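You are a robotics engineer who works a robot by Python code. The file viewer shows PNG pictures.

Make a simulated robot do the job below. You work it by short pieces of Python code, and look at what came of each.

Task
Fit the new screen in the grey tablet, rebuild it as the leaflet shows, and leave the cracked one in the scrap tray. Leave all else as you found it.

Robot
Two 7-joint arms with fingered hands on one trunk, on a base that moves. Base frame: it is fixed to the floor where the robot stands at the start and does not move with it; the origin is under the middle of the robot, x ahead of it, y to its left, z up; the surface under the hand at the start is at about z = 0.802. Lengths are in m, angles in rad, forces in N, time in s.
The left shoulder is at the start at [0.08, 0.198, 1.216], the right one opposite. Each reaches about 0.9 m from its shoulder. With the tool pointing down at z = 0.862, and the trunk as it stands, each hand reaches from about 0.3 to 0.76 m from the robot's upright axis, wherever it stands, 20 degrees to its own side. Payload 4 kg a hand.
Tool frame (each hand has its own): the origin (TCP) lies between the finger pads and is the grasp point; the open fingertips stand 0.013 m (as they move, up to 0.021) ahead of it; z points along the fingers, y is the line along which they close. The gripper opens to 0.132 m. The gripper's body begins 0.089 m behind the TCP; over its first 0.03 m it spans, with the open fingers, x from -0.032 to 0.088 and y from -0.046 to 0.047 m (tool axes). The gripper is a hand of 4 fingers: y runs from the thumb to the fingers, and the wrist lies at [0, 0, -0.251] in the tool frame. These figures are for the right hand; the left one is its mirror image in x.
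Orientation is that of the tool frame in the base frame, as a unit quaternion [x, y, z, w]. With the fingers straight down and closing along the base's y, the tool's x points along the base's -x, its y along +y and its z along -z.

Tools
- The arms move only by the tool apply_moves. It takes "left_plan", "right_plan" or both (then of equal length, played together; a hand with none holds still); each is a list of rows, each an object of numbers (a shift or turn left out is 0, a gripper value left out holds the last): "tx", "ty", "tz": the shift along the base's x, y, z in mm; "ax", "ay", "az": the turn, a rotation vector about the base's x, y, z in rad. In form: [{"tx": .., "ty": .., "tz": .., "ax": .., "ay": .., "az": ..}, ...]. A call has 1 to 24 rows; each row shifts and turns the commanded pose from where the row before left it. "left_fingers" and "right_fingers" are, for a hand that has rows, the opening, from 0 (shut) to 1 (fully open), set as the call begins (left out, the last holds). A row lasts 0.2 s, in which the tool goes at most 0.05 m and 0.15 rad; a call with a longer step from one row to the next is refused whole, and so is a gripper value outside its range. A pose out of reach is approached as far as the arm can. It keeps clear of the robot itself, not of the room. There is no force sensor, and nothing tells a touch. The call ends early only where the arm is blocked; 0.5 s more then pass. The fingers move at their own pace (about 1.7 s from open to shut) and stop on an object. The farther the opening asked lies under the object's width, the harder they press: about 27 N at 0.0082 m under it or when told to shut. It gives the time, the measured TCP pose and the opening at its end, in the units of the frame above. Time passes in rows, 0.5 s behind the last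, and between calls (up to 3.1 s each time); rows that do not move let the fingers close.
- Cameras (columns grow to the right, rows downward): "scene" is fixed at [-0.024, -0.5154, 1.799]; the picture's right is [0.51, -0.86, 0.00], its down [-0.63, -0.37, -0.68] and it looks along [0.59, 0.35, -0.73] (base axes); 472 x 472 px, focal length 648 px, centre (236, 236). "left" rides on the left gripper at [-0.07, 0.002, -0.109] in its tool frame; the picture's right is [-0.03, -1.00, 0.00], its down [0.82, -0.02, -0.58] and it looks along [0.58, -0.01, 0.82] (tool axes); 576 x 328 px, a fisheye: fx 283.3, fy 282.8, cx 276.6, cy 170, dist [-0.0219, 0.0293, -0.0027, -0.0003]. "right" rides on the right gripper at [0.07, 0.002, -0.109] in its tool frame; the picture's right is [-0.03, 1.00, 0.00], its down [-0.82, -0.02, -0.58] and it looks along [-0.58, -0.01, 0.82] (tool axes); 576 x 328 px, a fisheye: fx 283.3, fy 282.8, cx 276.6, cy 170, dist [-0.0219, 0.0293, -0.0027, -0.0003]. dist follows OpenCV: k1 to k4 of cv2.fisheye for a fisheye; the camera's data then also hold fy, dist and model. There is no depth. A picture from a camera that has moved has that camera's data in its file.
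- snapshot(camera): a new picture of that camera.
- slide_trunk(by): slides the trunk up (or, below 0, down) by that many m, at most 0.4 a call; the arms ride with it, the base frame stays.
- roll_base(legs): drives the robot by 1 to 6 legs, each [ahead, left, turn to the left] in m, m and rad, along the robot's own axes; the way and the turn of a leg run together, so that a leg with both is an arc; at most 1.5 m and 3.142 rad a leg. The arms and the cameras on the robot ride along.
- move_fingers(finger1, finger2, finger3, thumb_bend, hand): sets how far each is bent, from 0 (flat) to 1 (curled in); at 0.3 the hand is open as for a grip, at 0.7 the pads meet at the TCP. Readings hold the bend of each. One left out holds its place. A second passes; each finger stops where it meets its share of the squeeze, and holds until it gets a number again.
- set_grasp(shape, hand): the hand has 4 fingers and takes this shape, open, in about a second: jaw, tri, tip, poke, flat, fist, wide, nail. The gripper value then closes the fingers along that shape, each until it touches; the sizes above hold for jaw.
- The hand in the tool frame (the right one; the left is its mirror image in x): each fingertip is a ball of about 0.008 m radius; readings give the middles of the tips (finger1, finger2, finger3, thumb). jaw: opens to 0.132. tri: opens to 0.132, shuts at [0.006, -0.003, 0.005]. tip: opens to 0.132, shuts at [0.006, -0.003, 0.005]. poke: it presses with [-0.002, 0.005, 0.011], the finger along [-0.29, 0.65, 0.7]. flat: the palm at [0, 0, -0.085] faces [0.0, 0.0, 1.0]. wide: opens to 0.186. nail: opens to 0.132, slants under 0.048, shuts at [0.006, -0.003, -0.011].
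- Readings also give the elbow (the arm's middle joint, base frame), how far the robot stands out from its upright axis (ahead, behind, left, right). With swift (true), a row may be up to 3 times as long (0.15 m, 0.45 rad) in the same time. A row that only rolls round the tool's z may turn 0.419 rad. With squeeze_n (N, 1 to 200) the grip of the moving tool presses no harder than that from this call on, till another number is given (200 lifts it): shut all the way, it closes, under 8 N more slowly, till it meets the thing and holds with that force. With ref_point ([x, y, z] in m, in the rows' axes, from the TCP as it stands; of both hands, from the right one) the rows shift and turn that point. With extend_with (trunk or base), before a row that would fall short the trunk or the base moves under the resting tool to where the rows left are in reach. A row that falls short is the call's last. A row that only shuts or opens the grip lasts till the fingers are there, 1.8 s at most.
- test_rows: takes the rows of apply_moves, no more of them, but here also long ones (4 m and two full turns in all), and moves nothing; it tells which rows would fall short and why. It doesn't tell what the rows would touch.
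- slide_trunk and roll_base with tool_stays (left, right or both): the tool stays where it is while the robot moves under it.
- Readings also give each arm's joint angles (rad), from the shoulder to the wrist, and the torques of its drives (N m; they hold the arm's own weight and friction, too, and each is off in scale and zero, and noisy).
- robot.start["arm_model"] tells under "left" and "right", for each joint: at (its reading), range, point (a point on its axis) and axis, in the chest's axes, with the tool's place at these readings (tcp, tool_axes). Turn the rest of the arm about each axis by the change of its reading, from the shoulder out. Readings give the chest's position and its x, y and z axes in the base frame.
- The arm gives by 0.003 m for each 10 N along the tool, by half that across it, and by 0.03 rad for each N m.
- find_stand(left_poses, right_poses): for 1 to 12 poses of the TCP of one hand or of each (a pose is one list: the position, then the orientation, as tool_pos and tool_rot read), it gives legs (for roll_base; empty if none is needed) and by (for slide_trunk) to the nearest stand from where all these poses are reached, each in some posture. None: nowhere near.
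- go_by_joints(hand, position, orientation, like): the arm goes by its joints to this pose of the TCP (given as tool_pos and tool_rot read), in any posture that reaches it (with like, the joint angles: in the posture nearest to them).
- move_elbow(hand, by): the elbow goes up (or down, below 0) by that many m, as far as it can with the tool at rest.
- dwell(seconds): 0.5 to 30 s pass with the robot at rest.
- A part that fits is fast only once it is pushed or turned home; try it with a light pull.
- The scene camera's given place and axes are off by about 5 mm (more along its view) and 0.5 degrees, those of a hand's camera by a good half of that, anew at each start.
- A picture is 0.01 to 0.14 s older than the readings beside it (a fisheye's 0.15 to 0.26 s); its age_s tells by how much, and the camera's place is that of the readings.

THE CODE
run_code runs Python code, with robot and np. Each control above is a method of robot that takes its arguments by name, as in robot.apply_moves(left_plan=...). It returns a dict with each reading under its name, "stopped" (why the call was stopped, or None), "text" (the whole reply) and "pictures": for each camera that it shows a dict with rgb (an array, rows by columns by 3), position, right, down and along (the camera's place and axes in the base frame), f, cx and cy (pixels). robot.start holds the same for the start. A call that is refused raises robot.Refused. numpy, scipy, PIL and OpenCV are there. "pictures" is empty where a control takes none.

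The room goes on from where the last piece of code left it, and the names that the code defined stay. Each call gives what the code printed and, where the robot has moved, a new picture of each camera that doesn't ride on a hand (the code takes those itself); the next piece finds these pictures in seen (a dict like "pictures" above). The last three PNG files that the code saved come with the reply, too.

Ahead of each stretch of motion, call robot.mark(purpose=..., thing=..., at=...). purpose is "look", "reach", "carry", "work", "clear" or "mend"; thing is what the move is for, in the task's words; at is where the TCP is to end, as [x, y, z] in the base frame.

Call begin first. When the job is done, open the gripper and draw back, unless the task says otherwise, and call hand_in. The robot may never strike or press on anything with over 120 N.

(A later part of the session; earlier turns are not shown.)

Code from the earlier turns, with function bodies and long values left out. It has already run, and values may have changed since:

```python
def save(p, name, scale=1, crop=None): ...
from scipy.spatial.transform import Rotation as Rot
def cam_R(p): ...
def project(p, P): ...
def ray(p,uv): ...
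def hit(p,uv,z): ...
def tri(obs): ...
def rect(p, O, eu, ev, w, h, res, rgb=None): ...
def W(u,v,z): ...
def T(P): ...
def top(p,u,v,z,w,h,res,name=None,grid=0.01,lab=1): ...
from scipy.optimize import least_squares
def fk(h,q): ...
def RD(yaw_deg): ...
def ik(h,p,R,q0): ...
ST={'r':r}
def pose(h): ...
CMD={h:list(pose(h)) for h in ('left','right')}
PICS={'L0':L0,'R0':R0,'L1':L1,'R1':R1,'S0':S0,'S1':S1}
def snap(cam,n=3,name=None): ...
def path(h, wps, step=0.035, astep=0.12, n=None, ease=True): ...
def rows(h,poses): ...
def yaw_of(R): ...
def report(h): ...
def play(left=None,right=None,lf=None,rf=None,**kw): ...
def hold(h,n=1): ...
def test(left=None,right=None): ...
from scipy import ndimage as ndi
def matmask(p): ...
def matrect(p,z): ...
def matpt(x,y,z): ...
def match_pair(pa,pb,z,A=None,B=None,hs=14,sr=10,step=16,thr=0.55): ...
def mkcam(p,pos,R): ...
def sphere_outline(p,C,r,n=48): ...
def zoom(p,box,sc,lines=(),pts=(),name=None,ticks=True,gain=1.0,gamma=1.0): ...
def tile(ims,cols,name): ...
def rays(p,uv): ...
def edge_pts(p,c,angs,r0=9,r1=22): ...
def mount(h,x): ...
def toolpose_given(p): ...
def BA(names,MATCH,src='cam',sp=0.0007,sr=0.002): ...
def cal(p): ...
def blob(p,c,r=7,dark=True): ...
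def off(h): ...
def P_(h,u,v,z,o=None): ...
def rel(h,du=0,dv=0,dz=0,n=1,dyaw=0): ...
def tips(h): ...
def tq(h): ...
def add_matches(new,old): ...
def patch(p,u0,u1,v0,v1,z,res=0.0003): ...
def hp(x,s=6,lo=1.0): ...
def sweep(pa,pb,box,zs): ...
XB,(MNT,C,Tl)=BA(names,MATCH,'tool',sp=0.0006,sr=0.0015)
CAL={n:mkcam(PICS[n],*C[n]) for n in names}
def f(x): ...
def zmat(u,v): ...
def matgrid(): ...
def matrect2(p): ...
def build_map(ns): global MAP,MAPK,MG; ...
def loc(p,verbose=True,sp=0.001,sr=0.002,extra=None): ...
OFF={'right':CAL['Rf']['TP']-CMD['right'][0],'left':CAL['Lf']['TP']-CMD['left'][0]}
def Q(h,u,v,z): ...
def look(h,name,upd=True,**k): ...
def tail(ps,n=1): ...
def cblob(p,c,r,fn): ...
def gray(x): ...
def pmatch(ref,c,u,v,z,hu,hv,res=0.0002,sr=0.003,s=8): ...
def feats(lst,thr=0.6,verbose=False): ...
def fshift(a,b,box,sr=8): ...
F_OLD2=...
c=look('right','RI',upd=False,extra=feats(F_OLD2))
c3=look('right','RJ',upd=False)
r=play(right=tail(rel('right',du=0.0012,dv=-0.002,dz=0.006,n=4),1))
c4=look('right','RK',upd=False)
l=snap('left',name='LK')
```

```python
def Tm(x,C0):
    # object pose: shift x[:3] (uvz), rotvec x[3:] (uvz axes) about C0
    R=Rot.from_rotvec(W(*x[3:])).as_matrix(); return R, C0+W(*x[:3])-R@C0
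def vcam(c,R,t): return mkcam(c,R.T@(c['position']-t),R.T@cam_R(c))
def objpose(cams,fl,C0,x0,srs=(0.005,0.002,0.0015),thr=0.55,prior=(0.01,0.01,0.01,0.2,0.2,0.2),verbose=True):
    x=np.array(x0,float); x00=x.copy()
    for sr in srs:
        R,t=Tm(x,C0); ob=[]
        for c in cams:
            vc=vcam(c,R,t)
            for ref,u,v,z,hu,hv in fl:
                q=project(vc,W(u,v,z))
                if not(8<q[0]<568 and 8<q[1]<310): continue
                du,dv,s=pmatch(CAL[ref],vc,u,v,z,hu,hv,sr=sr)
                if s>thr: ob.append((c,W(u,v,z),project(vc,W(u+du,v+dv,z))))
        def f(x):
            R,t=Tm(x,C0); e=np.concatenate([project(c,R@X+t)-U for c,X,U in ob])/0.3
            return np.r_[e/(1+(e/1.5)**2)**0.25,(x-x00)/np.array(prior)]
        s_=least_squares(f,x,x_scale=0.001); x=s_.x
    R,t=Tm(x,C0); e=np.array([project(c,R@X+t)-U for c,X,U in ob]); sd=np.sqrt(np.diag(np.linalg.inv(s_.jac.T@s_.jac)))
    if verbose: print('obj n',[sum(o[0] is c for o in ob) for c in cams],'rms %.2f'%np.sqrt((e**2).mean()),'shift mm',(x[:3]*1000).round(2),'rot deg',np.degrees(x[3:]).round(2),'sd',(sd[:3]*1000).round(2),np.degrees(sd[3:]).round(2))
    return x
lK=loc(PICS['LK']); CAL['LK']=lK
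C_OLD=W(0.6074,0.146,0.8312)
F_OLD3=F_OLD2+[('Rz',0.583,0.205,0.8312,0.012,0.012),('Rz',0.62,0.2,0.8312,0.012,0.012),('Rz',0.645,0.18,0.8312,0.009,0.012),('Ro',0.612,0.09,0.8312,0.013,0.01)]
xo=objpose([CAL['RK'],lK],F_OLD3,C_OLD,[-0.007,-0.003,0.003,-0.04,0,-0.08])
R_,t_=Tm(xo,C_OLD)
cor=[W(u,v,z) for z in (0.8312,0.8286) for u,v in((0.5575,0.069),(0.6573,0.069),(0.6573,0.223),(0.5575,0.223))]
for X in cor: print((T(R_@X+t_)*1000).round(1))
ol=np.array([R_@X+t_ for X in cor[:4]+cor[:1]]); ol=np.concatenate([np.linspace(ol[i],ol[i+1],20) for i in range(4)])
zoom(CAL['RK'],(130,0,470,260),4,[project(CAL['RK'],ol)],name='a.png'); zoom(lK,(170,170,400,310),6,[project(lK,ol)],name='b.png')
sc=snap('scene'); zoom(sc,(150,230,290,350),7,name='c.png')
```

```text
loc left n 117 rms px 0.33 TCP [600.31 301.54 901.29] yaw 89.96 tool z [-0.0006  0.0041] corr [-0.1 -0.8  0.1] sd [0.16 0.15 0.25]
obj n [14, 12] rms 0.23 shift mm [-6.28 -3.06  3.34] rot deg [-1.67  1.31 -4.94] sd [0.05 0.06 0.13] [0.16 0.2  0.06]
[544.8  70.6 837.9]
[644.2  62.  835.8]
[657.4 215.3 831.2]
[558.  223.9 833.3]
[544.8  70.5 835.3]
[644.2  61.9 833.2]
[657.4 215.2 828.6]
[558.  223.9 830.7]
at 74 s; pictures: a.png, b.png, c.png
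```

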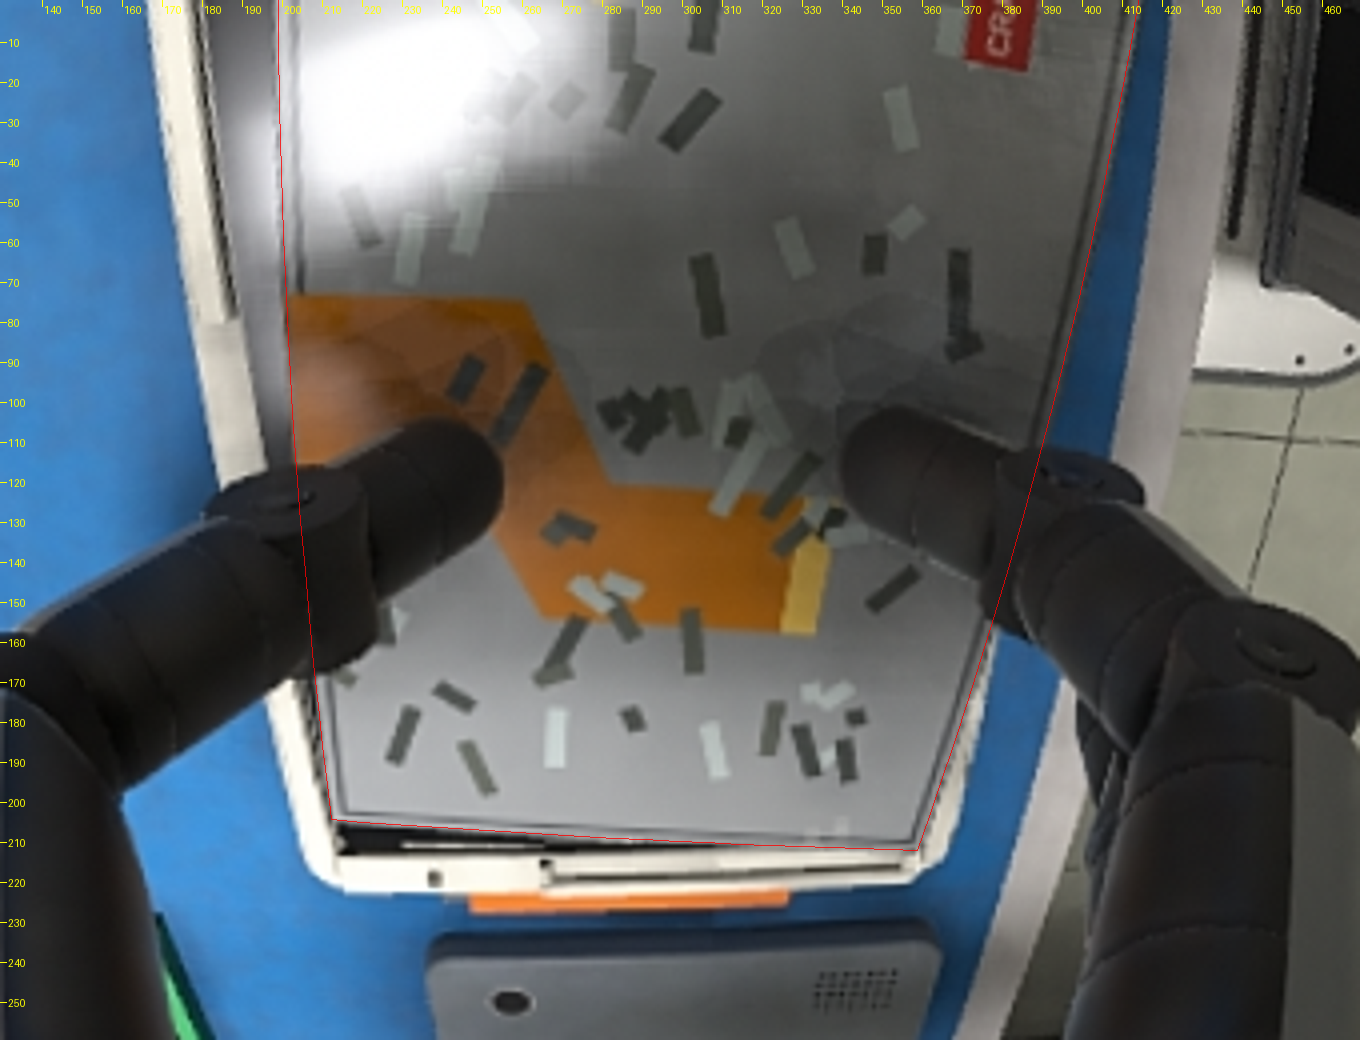

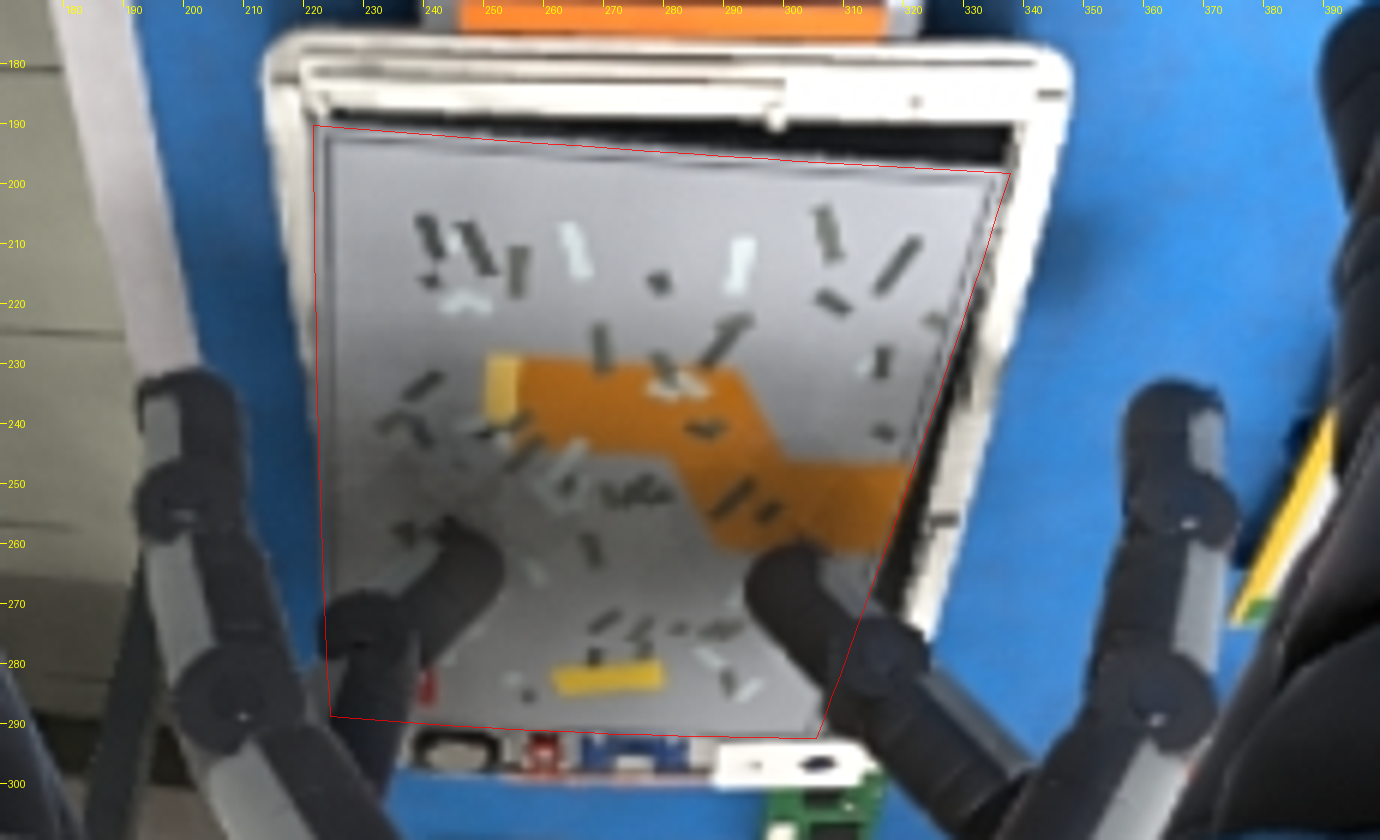

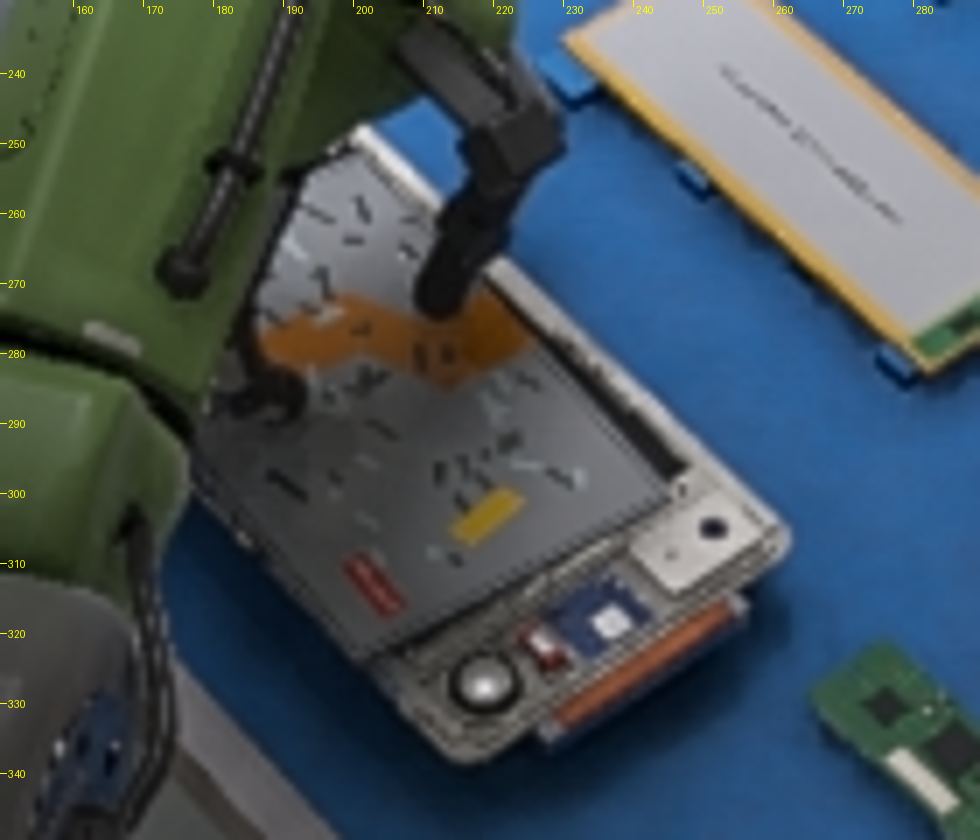

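```python
Ro_,to_=Tm(xo,C_OLD); RO=Rot.from_matrix(Ro_)
def onobj(u,v,z,R=None,t=None):
    R=Ro_ if R is None else R; t=to_ if t is None else t; return R@W(u,v,z)+t
OFF['right']=CAL['RK']['TP']-CMD['right'][0]
tgt=onobj(0.6074,0.146,0.8312+0.013); print(T(tgt)*1000)
robot.mark(purpose='mend',thing='cracked screen',at=list(tgt))
r=robot.set_grasp(shape='jaw',hand='right'); ST['r']=r
RG_=RO*RD(90)
pr=tail(path('right',[(onobj(0.6074,0.146,0.8312+0.021)-OFF['right'],RG_)],n=4),2)
r=play(right=pr,rf=0.648,squeeze_n=20); tips('right'); tq('right')
c=look('right','RL'); l=look('left','LL')
xo=objpose([c,l],F_OLD3,C_OLD,xo,srs=(0.002,0.0015)); Ro_,to_=Tm(xo,C_OLD)
def relpose(c,R,t):
    p=R.T@(c['TP']-t); Rr=Rot.from_matrix(R.T@c['TR'])*RD(90).inv(); print('TCP in object frame',(T(p)*1000).round(2),'rot deg (u,v,z)',np.degrees(T(Rr.as_rotvec())).round(2)); return p,Rr
relpose(c,Ro_,to_)
save(c,'a.png',2); zoom(l,(170,170,400,310),6,name='c.png',gamma=0.7)
```

```text
[601.43334288 143.30933059 847.53323311]
right t 76.9 uvz [601.7 142.3 856.1] cmd [602.5 144.2 855.4] yaw 85.1 rot err [0.003 0.005 0.001] w 0.0825 q [-0.57 -0.23  1.05  1.09  2.12  2.54 -0.34] stop None
tips tool [[18.6, 50.1, 5.9], [-18.9, 49.7, 6.2], [-18.2, -50.9, 6.8], [18.7, -51.0, 5.2]]
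tips uvz [[550.1, 127.9, 852.1], [553.7, 165.2, 850.7], [653.8, 155.9, 847.4], [650.8, 119.1, 850.0]]
torques [0.44, 9.04, 12.12, 5.96, -0.15, -0.15, 0.05]
loc right n 109 rms px 0.44 TCP [601.75 142.72 856.29] yaw 85.11 tool z [-0.0296 -0.0244] corr [0.  0.4 0.2] sd [0.11 0.16 0.24]
loc left n 130 rms px 0.29 TCP [600.28 301.48 901.25] yaw 90.00 tool z [0.0002 0.0033] corr [ 0.  -0.7 -0.1] sd [0.16 0.14 0.25]
obj n [16, 15] rms 0.20 shift mm [-6.3  -3.03  3.34] rot deg [-1.65  1.28 -5.  ] sd [0.04 0.05 0.09] [0.13 0.16 0.06]
TCP in object frame [607.61 145.15 852.94] rot deg (u,v,z) [0.17 0.36 0.14]
at 77 s; pictures: scene, a.png, c.png
```

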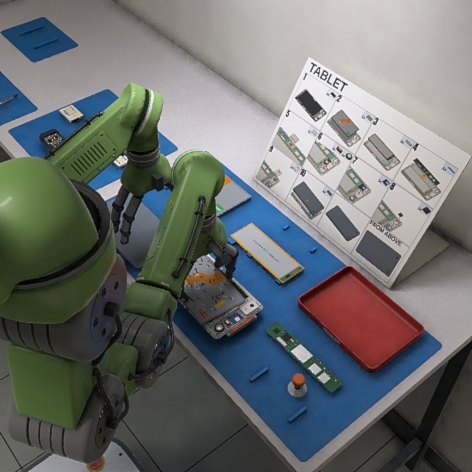

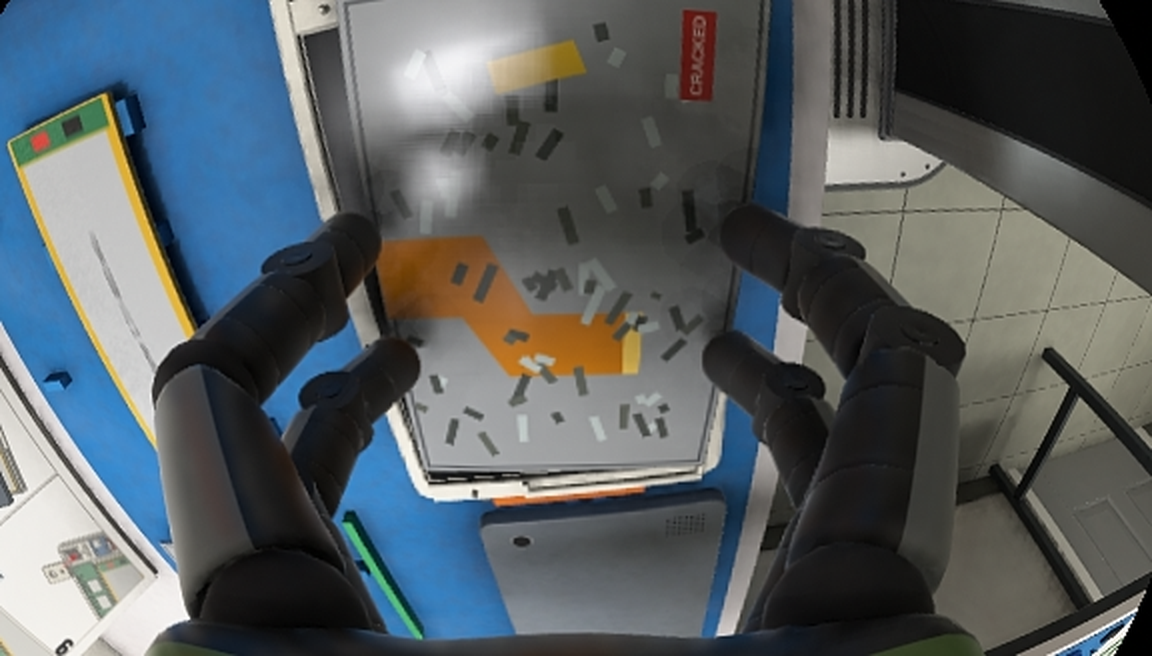

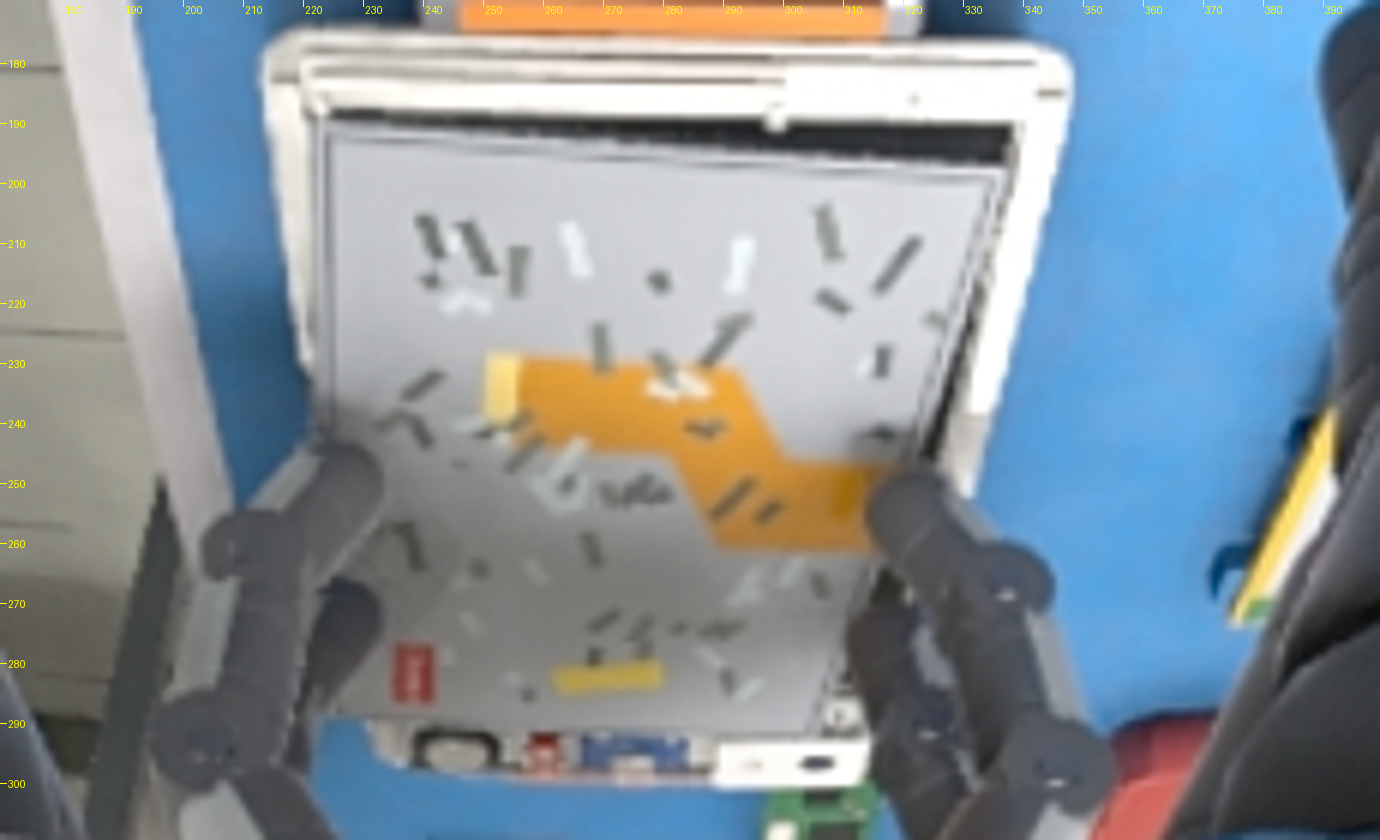

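```python
def tipfit(p,guess):
    # find the ball centres (tool y, z) from the outline in the hand picture
    h=p['cam']; m=MNT[h]; tc=mkcam(p,m[0],m[1]); x=np.asarray(p['rgb']).astype(np.float32); g=np.log(x.sum(2)+30); out=[]
    for gx,gy,gz in guess:
        best=None
        for dy in np.arange(-0.008,0.008,0.0002):
            for dz in np.arange(-0.003,0.003,0.0004):
                Cc=np.array([gx,gy+dy,gz+dz]); c0=project(tc,Cc); o=sphere_outline(tc,Cc,0.00827,40); d=o-c0; d/=np.linalg.norm(d,axis=1)[:,None]
                sgn=np.sign(p['cx']-c0[0]); k=(d[:,0]*sgn>-0.15)&(d[:,1]<0.45)
                a=o[k]+d[k]*0.9; b=o[k]-d[k]*0.9
                s=np.minimum(ndi.map_coordinates(g,[a[:,1],a[:,0]],order=1)-ndi.map_coordinates(g,[b[:,1],b[:,0]],order=1),0.35).mean()
                if best is None or s>best[0]: best=(s,Cc)
        out.append(best[1]); 
    print('tipfit',[(o*1000).round(1).tolist() for o in out]); return out
G4=lambda y,z,h='right':[((0.018 if h=='right' else -0.018)*sx,sy*y,z) for sx,sy in((1,1),(-1,1),(-1,-1),(1,-1))]
p=snap('right',1)
for q in (PICS['Rz'],PICS['RL'],p): tipfit(q,G4(0.049,0.0055))
```

```text
tipfit [[18.0, 52.6, 4.5], [-18.0, 51.6, 4.1], [-18.0, -53.0, 4.9], [18.0, -52.6, 4.9]]
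tipfit [[18.0, 46.2, 4.9], [-18.0, 46.4, 4.5], [-18.0, -45.6, 4.1], [18.0, -50.8, 5.7]]
tipfit [[18.0, 46.2, 4.9], [-18.0, 46.4, 4.5], [-18.0, -45.6, 4.1], [18.0, -50.6, 5.3]]
at 77 s; pictures: none, as the robot has not moved
```

```python
pr=tail(path('right',[(onobj(0.6074,0.146,0.8312+0.0168)-OFF['right'],Rot.from_rotvec(W(-0.002,-0.005,-0.002))*CMD['right'][1])],n=2),2)
r=play(right=pr); tips('right'); tq('right')
c=look('right','RM'); tipfit(c,G4(0.049,0.0055)); relpose(c,Ro_,to_)
save(c,'a.png',2)
```

```text
right t 77.8 uvz [601.7 143.8 851.2] cmd [602.3 145.  850.4] yaw 85.1 rot err [-0.003  0.003  0.003] w 0.0837 q [-0.58 -0.23  1.03  1.1   2.13  2.52 -0.32] stop None
tips tool [[18.6, 50.1, 5.9], [-18.0, 50.8, 5.6], [-18.1, -51.1, 5.6], [18.7, -51.0, 5.2]]
tips uvz [[550.0, 129.4, 846.9], [552.5, 165.9, 846.0], [654.0, 157.3, 844.0], [650.8, 120.7, 845.7]]
torques [0.4, 8.76, 12.38, 6.72, -0.12, -0.15, 0.13]
loc right n 110 rms px 0.38 TCP [600.61 143.39 851.6 ] yaw 85.10 tool z [-0.0235 -0.032 ] corr [-1.1 -0.5  0.4] sd [0.11 0.16 0.23]
tipfit [[18.0, 51.4, 5.3], [-18.0, 50.2, 4.1], [-18.0, -50.2, 3.3], [18.0, -51.2, 4.5]]
TCP in object frame [606.51 145.86 848.25] rot deg (u,v,z) [-0.23 -0.02  0.12]
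at 78 s; pictures: scene, a.png
```

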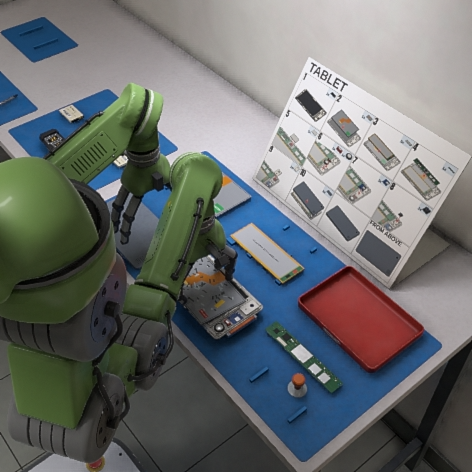

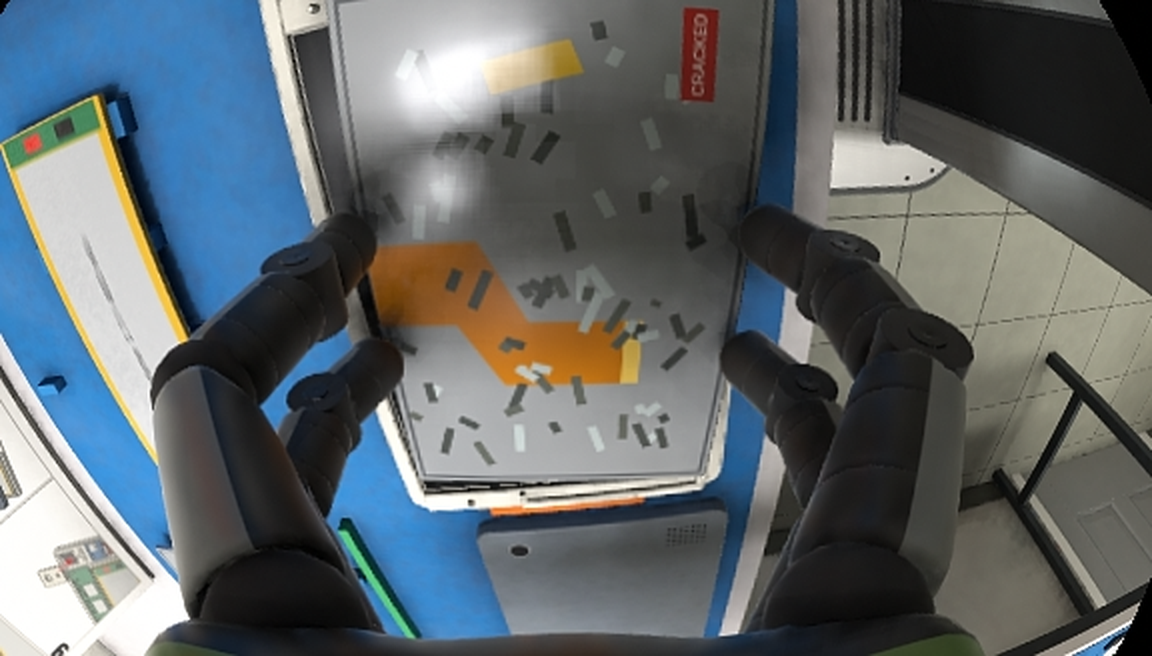

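```python
pr=tail(path('right',[(onobj(0.6074,0.146,0.8312+0.0118)-OFF['right'],None)],n=2),1)
r=play(right=pr); tips('right'); tq('right')
c=look('right','RN',upd=False); l=look('left','LN'); 
xo=objpose([c,l],F_OLD3,C_OLD,xo,srs=(0.002,0.0015)); Ro_,to_=Tm(xo,C_OLD); relpose(c,Ro_,to_); tipfit(c,G4(0.050,0.0055))
zoom(c,(130,60,440,260),4,gamma=0.55,name='a.png')
```

```text
right t 78.5 uvz [602.2 144.4 846.8] cmd [603.1 144.9 845.2] yaw 85.1 rot err [-0.     0.004  0.003] w 0.0838 q [-0.58 -0.22  1.01  1.11  2.14  2.5  -0.31] stop None
tips tool [[18.1, 51.2, 4.6], [-18.0, 51.8, 5.3], [-18.1, -50.7, 6.0], [18.7, -51.0, 5.2]]
tips uvz [[549.6, 130.6, 843.8], [552.0, 166.6, 842.0], [654.1, 157.9, 839.2], [651.3, 121.2, 841.2]]
torques [0.55, 7.92, 10.58, 4.93, -0.01, -0.07, 0.03]
loc right n 103 rms px 0.36 TCP [601.82 143.68 847.92] yaw 85.13 tool z [-0.0233 -0.0294] corr [-0.4 -0.7  1.1] sd [0.11 0.16 0.23]
loc left n 126 rms px 0.25 TCP [600.26 301.46 901.32] yaw 90.02 tool z [0.0003 0.0038] corr [ 0.4 -0.6 -0.2] sd [0.16 0.15 0.25]
obj n [15, 15] rms 0.21 shift mm [-6.29 -3.1   3.29] rot deg [-1.62  1.14 -4.91] sd [0.05 0.05 0.09] [0.12 0.15 0.06]
TCP in object frame [607.79 146.45 844.66] rot deg (u,v,z) [-0.12  0.12  0.05]
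tipfit [[18.0, 50.8, 4.5], [-18.0, 51.2, 4.1], [-18.0, -50.2, 3.3], [18.0, -51.0, 4.1]]
at 79 s; pictures: scene, a.png
```

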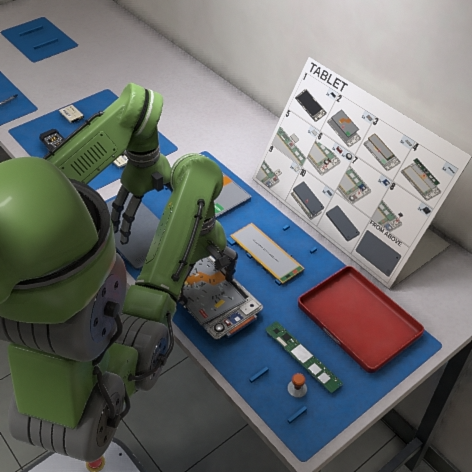

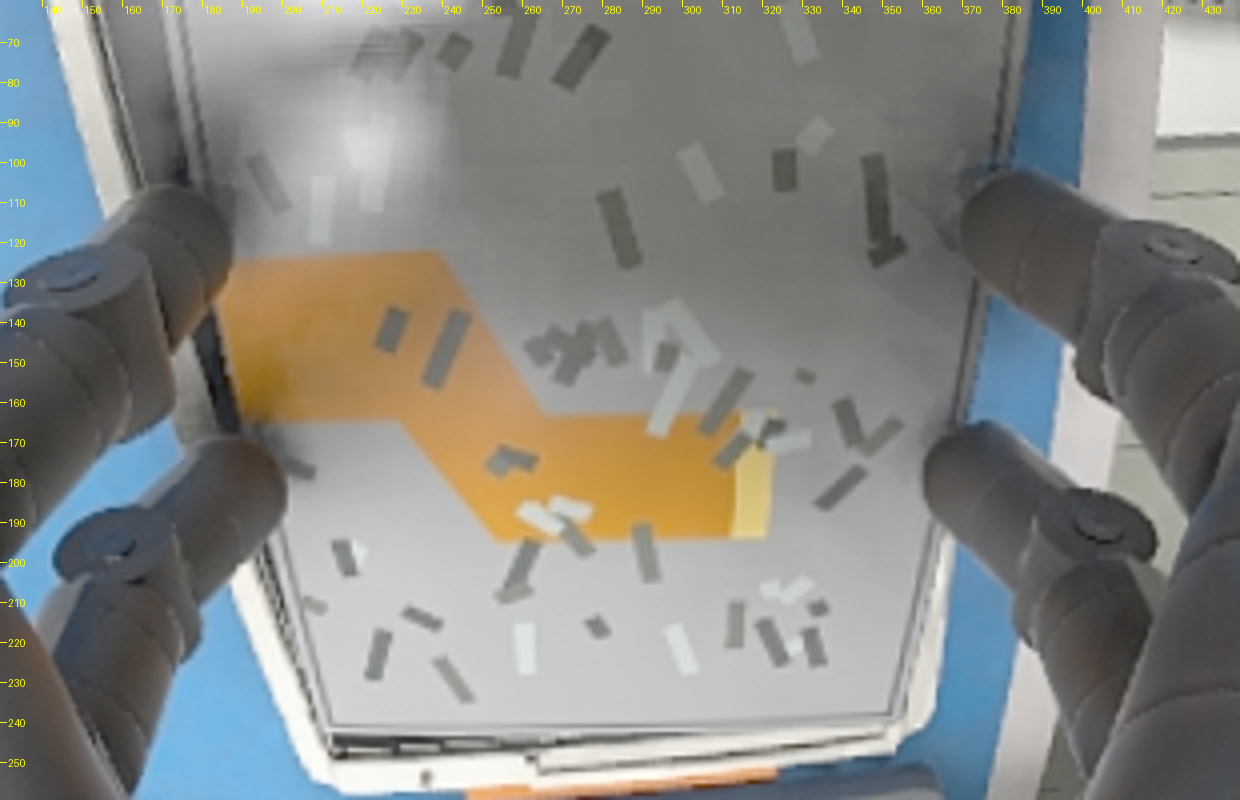

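```python
r=play(right=hold('right',6),rf=0.0,squeeze_n=18); tips('right'); tq('right'); print(r['right_bend'])
c=look('right','RO',upd=False); l=look('left','LO'); 
xo=objpose([c,l],F_OLD3,C_OLD,xo,srs=(0.002,0.0015)); Ro_,to_=Tm(xo,C_OLD); relpose(c,Ro_,to_); tipfit(c,G4(0.048,0.0055))
zoom(c,(130,60,440,260),4,gamma=0.55,name='a.png'); zoom(l,(170,170,400,310),6,name='c.png',gamma=0.7)
```

```text
right t 79.9 uvz [602.  144.6 846.7] cmd [603.1 144.9 845.2] yaw 85.0 rot err [0.004 0.006 0.001] w 0.0777 q [-0.58 -0.22  1.01  1.11  2.15  2.5  -0.3 ] stop None
tips tool [[18.1, 49.0, 4.8], [-18.3, 48.9, 4.5], [-18.1, -48.8, 5.2], [18.6, -45.8, 4.8]]
tips uvz [[551.5, 130.7, 843.5], [554.8, 167.0, 842.8], [652.1, 158.2, 839.9], [645.9, 122.0, 841.4]]
torques [0.65, 7.64, 10.58, 6.03, -0.25, -0.51, 0.14]
[0.45, 0.45, 0.46, 0.47]
loc right n 107 rms px 0.37 TCP [601.82 143.99 847.62] yaw 85.10 tool z [-0.0246 -0.0267] corr [-0.2 -0.6  0.9] sd [0.11 0.15 0.23]
loc left n 128 rms px 0.27 TCP [599.95 301.47 901.56] yaw 89.99 tool z [0.0001 0.0037] corr [-0.1 -0.7  0.2] sd [0.17 0.15 0.24]
obj n [16, 14] rms 0.20 shift mm [-6.03 -3.07  3.3 ] rot deg [-1.71  1.18 -4.99] sd [0.04 0.05 0.09] [0.12 0.16 0.06]
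TCP in object frame [607.5  146.69 844.36] rot deg (u,v,z) [0.11 0.16 0.12]
tipfit [[18.0, 49.2, 4.9], [-18.0, 48.6, 4.1], [-18.0, -48.2, 3.3], [18.0, -46.6, 5.7]]
at 80 s; pictures: scene, a.png, c.png
```

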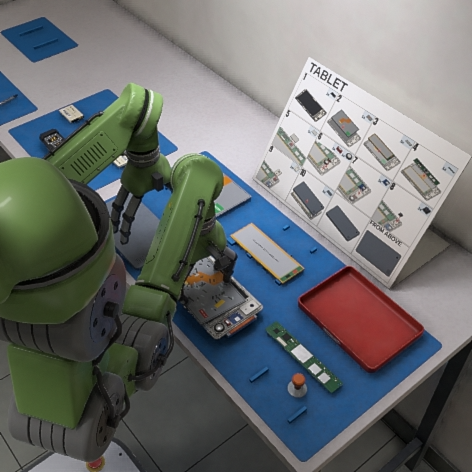

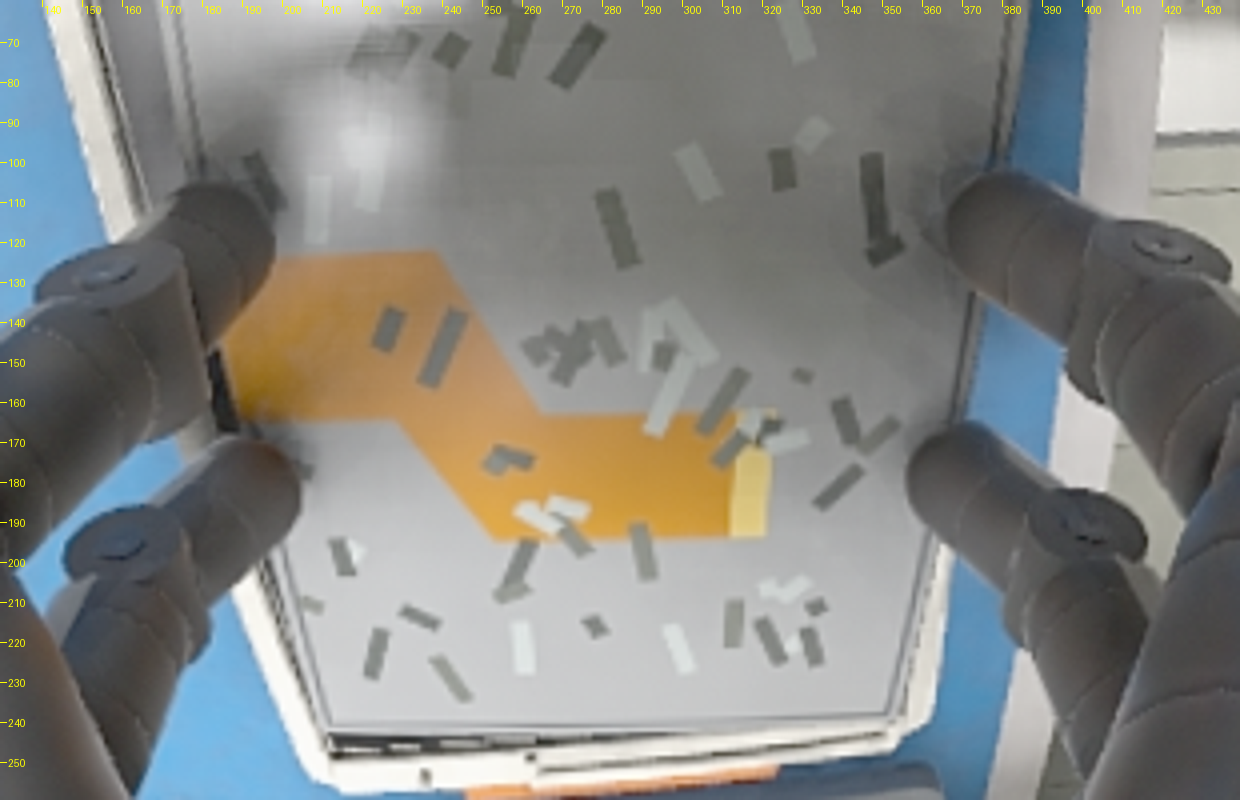

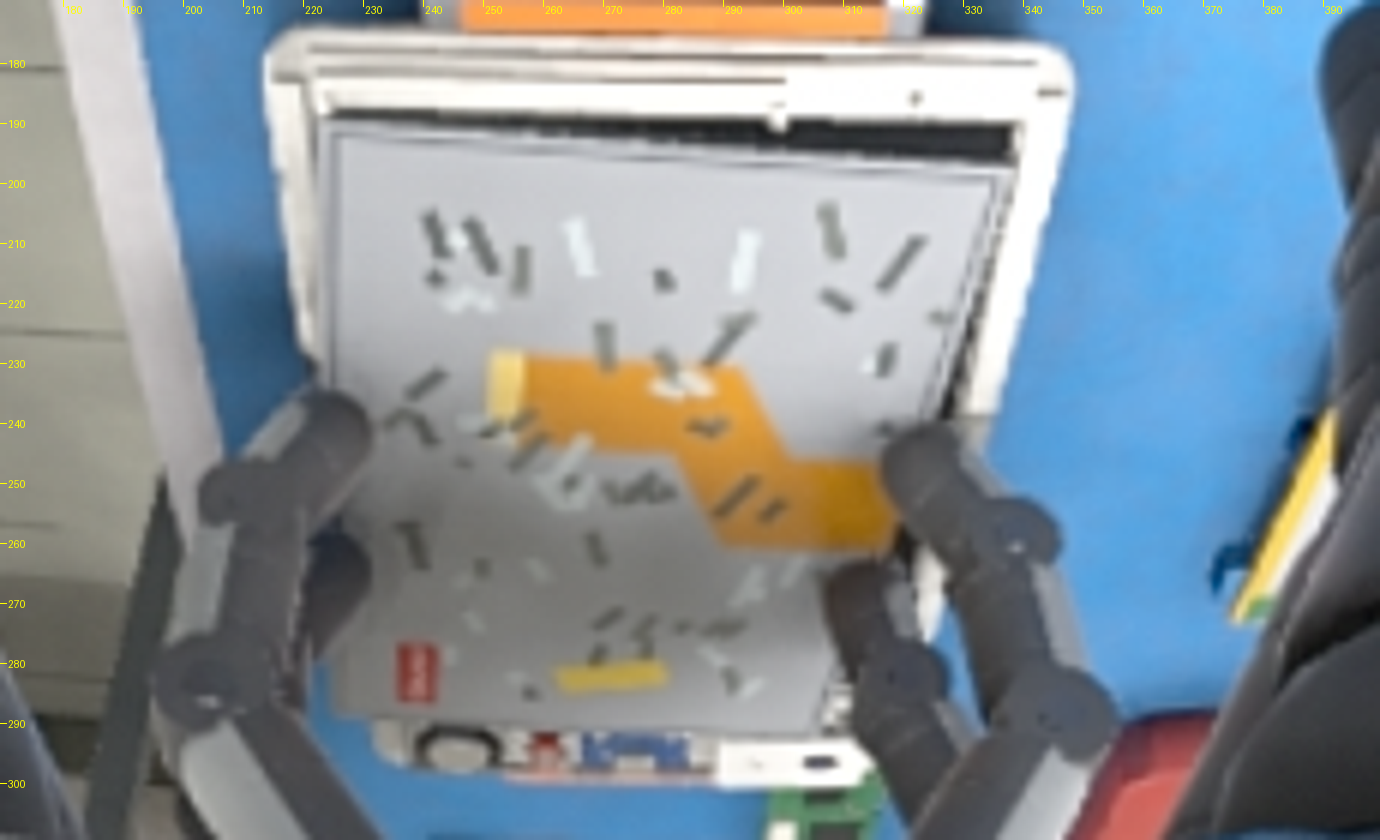

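```python
robot.mark(purpose='work',thing='cracked screen',at=list(W(0.602,0.144,0.855)))
r=play(right=tail(rel('right',dz=0.0016,n=2),3)); tips('right'); tq('right'); print(r['right_bend'])
c=look('right','RP',upd=False); l=look('left','LP'); 
xo=objpose([c,l],F_OLD3,C_OLD,xo,srs=(0.002,0.0015)); Ro_,to_=Tm(xo,C_OLD); relpose(c,Ro_,to_); tipfit(c,G4(0.048,0.0055))
zoom(c,(130,60,440,260),4,gamma=0.55,name='a.png')
```

```text
right t 81.0 uvz [602.2 144.6 846.7] cmd [603.1 144.9 846.8] yaw 85.1 rot err [0.004 0.006 0.003] w 0.0778 q [-0.58 -0.22  1.01  1.11  2.15  2.5  -0.31] stop None
tips tool [[18.1, 49.0, 4.8], [-18.3, 48.9, 4.5], [-18.1, -48.8, 5.2], [18.6, -45.8, 4.8]]
tips uvz [[551.8, 130.6, 843.5], [555.0, 166.9, 842.8], [652.3, 158.3, 839.9], [646.2, 122.0, 841.4]]
torques [0.59, 8.21, 11.48, 6.73, -0.37, -0.38, 0.17]
[0.45, 0.45, 0.46, 0.47]
loc right n 101 rms px 0.41 TCP [602.1  143.85 847.61] yaw 85.16 tool z [-0.0247 -0.0266] corr [-0.1 -0.7  0.9] sd [0.11 0.16 0.24]
loc left n 126 rms px 0.26 TCP [600.27 301.53 901.29] yaw 90.00 tool z [0.0004 0.0032] corr [ 0.1 -0.8 -0.1] sd [0.16 0.15 0.25]
obj n [16, 14] rms 0.24 shift mm [-5.75 -3.13  3.14] rot deg [-1.64  1.18 -4.94] sd [0.05 0.05 0.1 ] [0.13 0.16 0.06]
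TCP in object frame [607.51 146.63 844.5 ] rot deg (u,v,z) [0.04 0.17 0.13]
tipfit [[18.0, 49.0, 4.5], [-18.0, 48.4, 4.1], [-18.0, -48.2, 3.3], [18.0, -46.0, 4.9]]
at 81 s; pictures: scene, a.png
```

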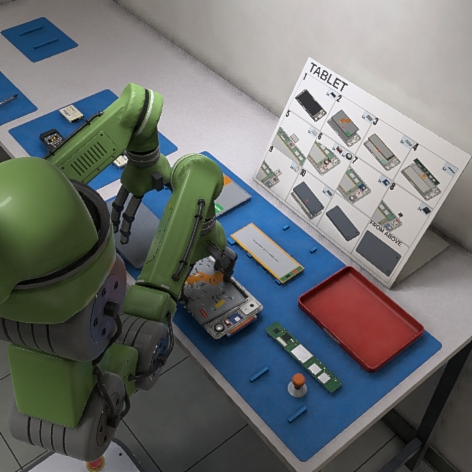

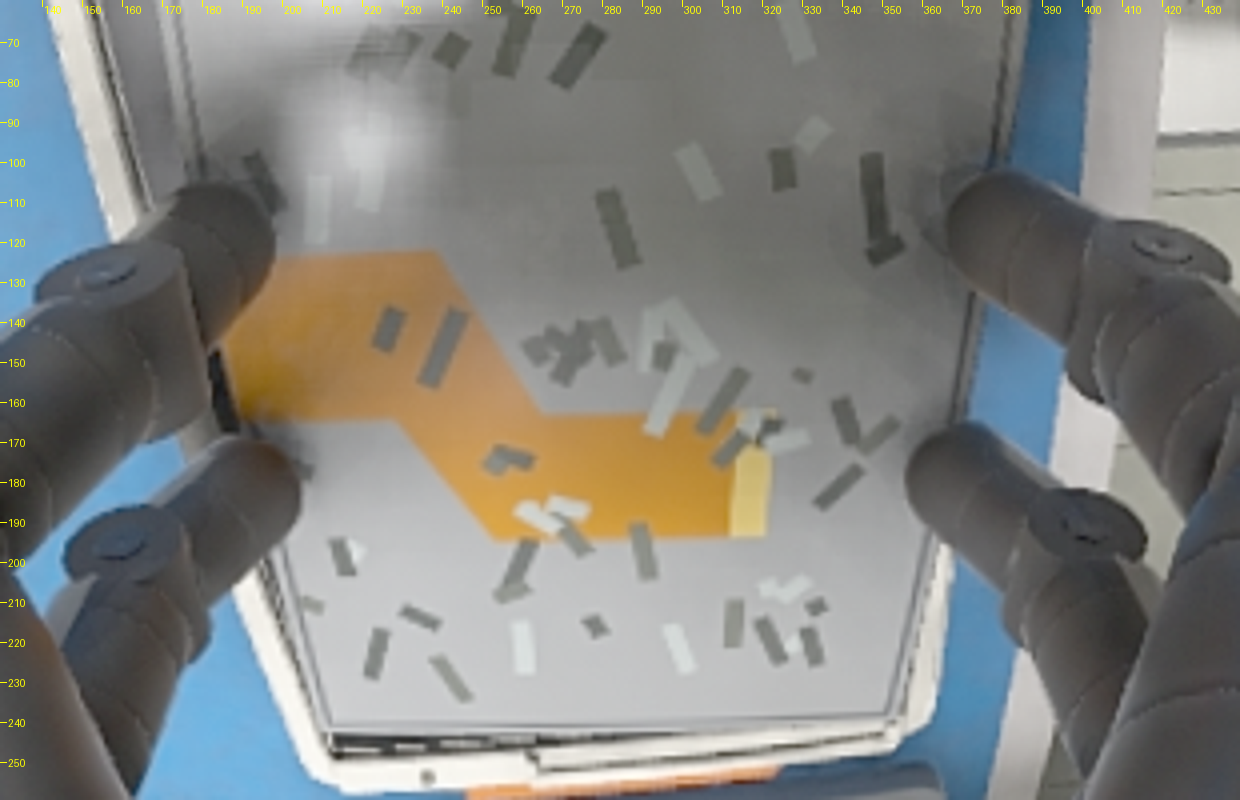

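```python
r=play(right=tail(rel('right',du=-0.0007,dv=-0.0008,dz=0.011,n=6),1)); tips('right'); tq('right'); print(r['right_bend'])
c=look('right','RQ',upd=False); l=look('left','LQ'); 
x0=xo+np.array([-0.0007,-0.0008,0.0095,0,0,0])
print(fshift(PICS['RP'],PICS['RQ'],(230,190,340,235)),fshift(PICS['RP'],PICS['RQ'],(240,10,360,90)))
zoom(c,(130,0,440,260),4,gamma=0.55,name='a.png'); zoom(l,(170,170,400,320),6,name='c.png',gamma=0.7)
```

```text
right t 82.7 uvz [602.6 142.6 857.5] cmd [602.4 144.1 857.8] yaw 85.0 rot err [-0.002  0.005  0.001] w 0.0779 q [-0.58 -0.24  1.06  1.1   2.11  2.54 -0.34] stop None
tips tool [[18.1, 49.0, 4.8], [-18.3, 48.9, 4.5], [-18.1, -48.8, 5.2], [18.6, -45.8, 4.8]]
tips uvz [[552.1, 128.7, 854.4], [555.3, 164.9, 853.4], [652.6, 156.2, 850.7], [646.5, 119.9, 852.4]]
torques [0.77, 9.11, 12.34, 6.56, -0.17, -0.06, 0.04]
[0.45, 0.45, 0.46, 0.47]
loc right n 110 rms px 0.43 TCP [600.86 143.3  857.26] yaw 85.14 tool z [-0.0233 -0.0307] corr [-1.7  0.7 -0.2] sd [0.11 0.16 0.24]
loc left n 132 rms px 0.26 TCP [600.27 301.55 901.38] yaw 90.01 tool z [-0.0001  0.0031] corr [-0.1 -0.7 -0. ] sd [0.16 0.14 0.24]
(-0.05, -0.14, 1.0) (-0.08, -0.04, 1.0)
at 83 s; pictures: scene, a.png, c.png
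```

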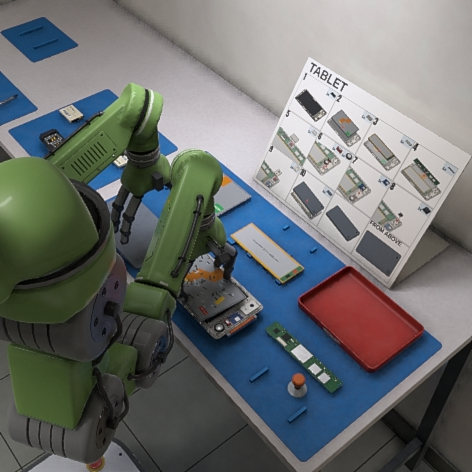

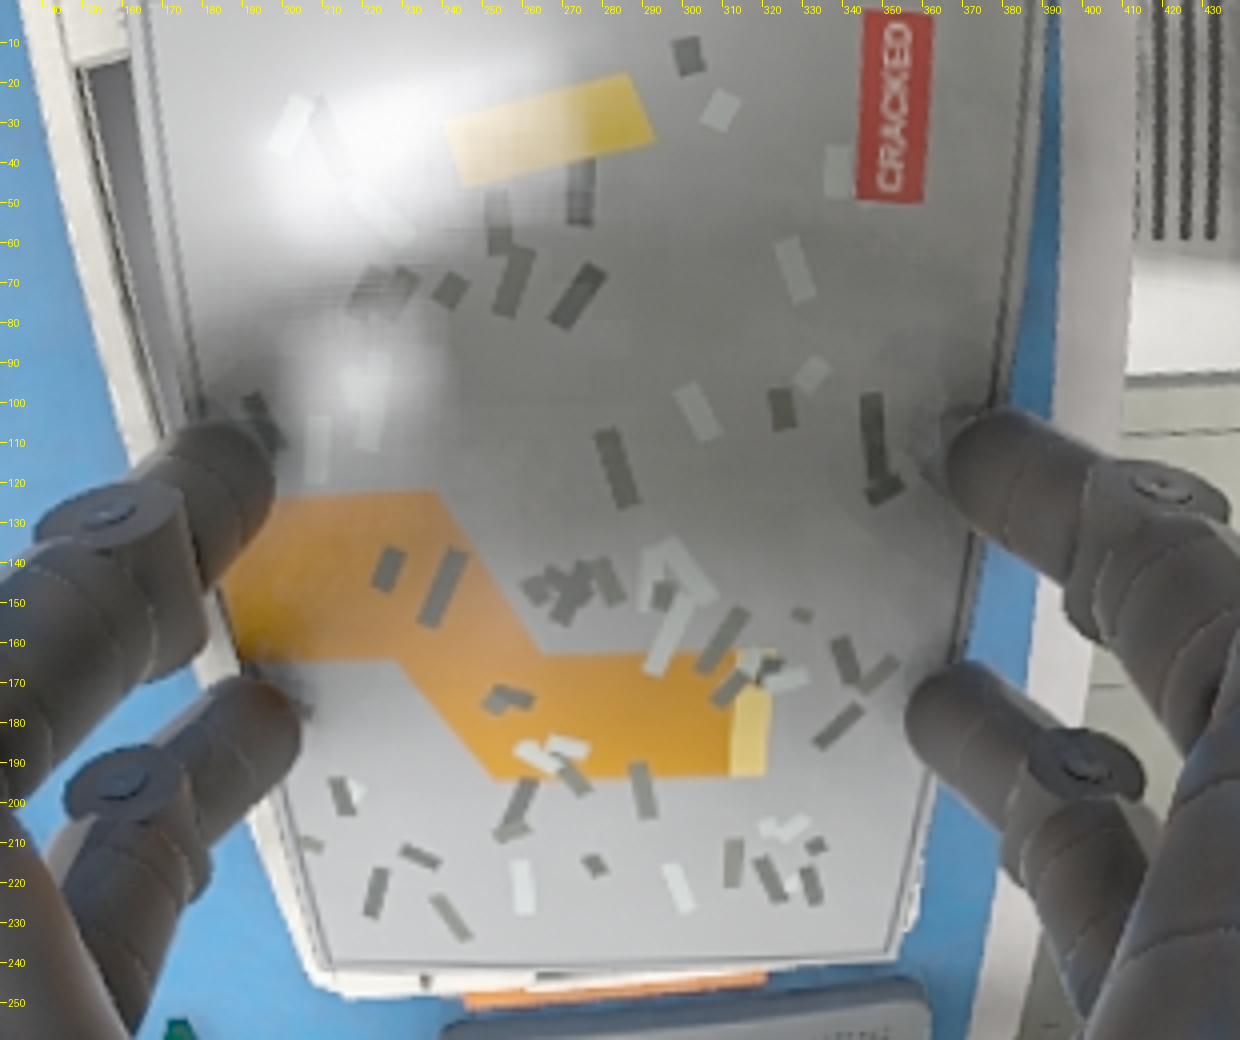

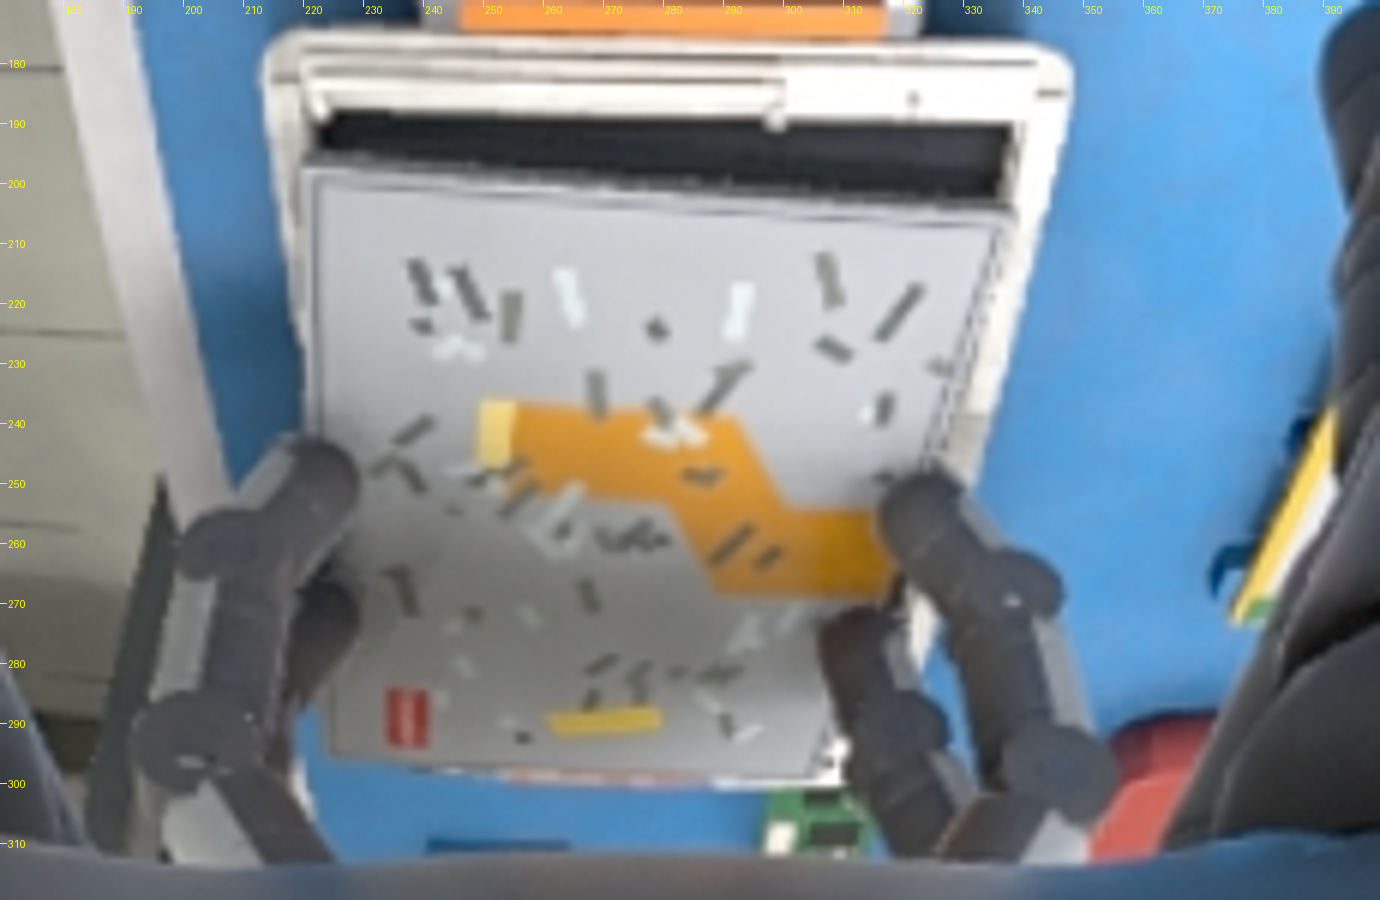

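```python
for z in (0.804,0.826):
    tile([top(CAL[n],0.795,-0.09,z,0.25,0.19,0.00035,None,0.01) for n in ('R1','R3','L1','Ry')],2,'a.png' if z<0.81 else 'b.png')
```

```text
at 83 s; pictures: a.png, b.png
```

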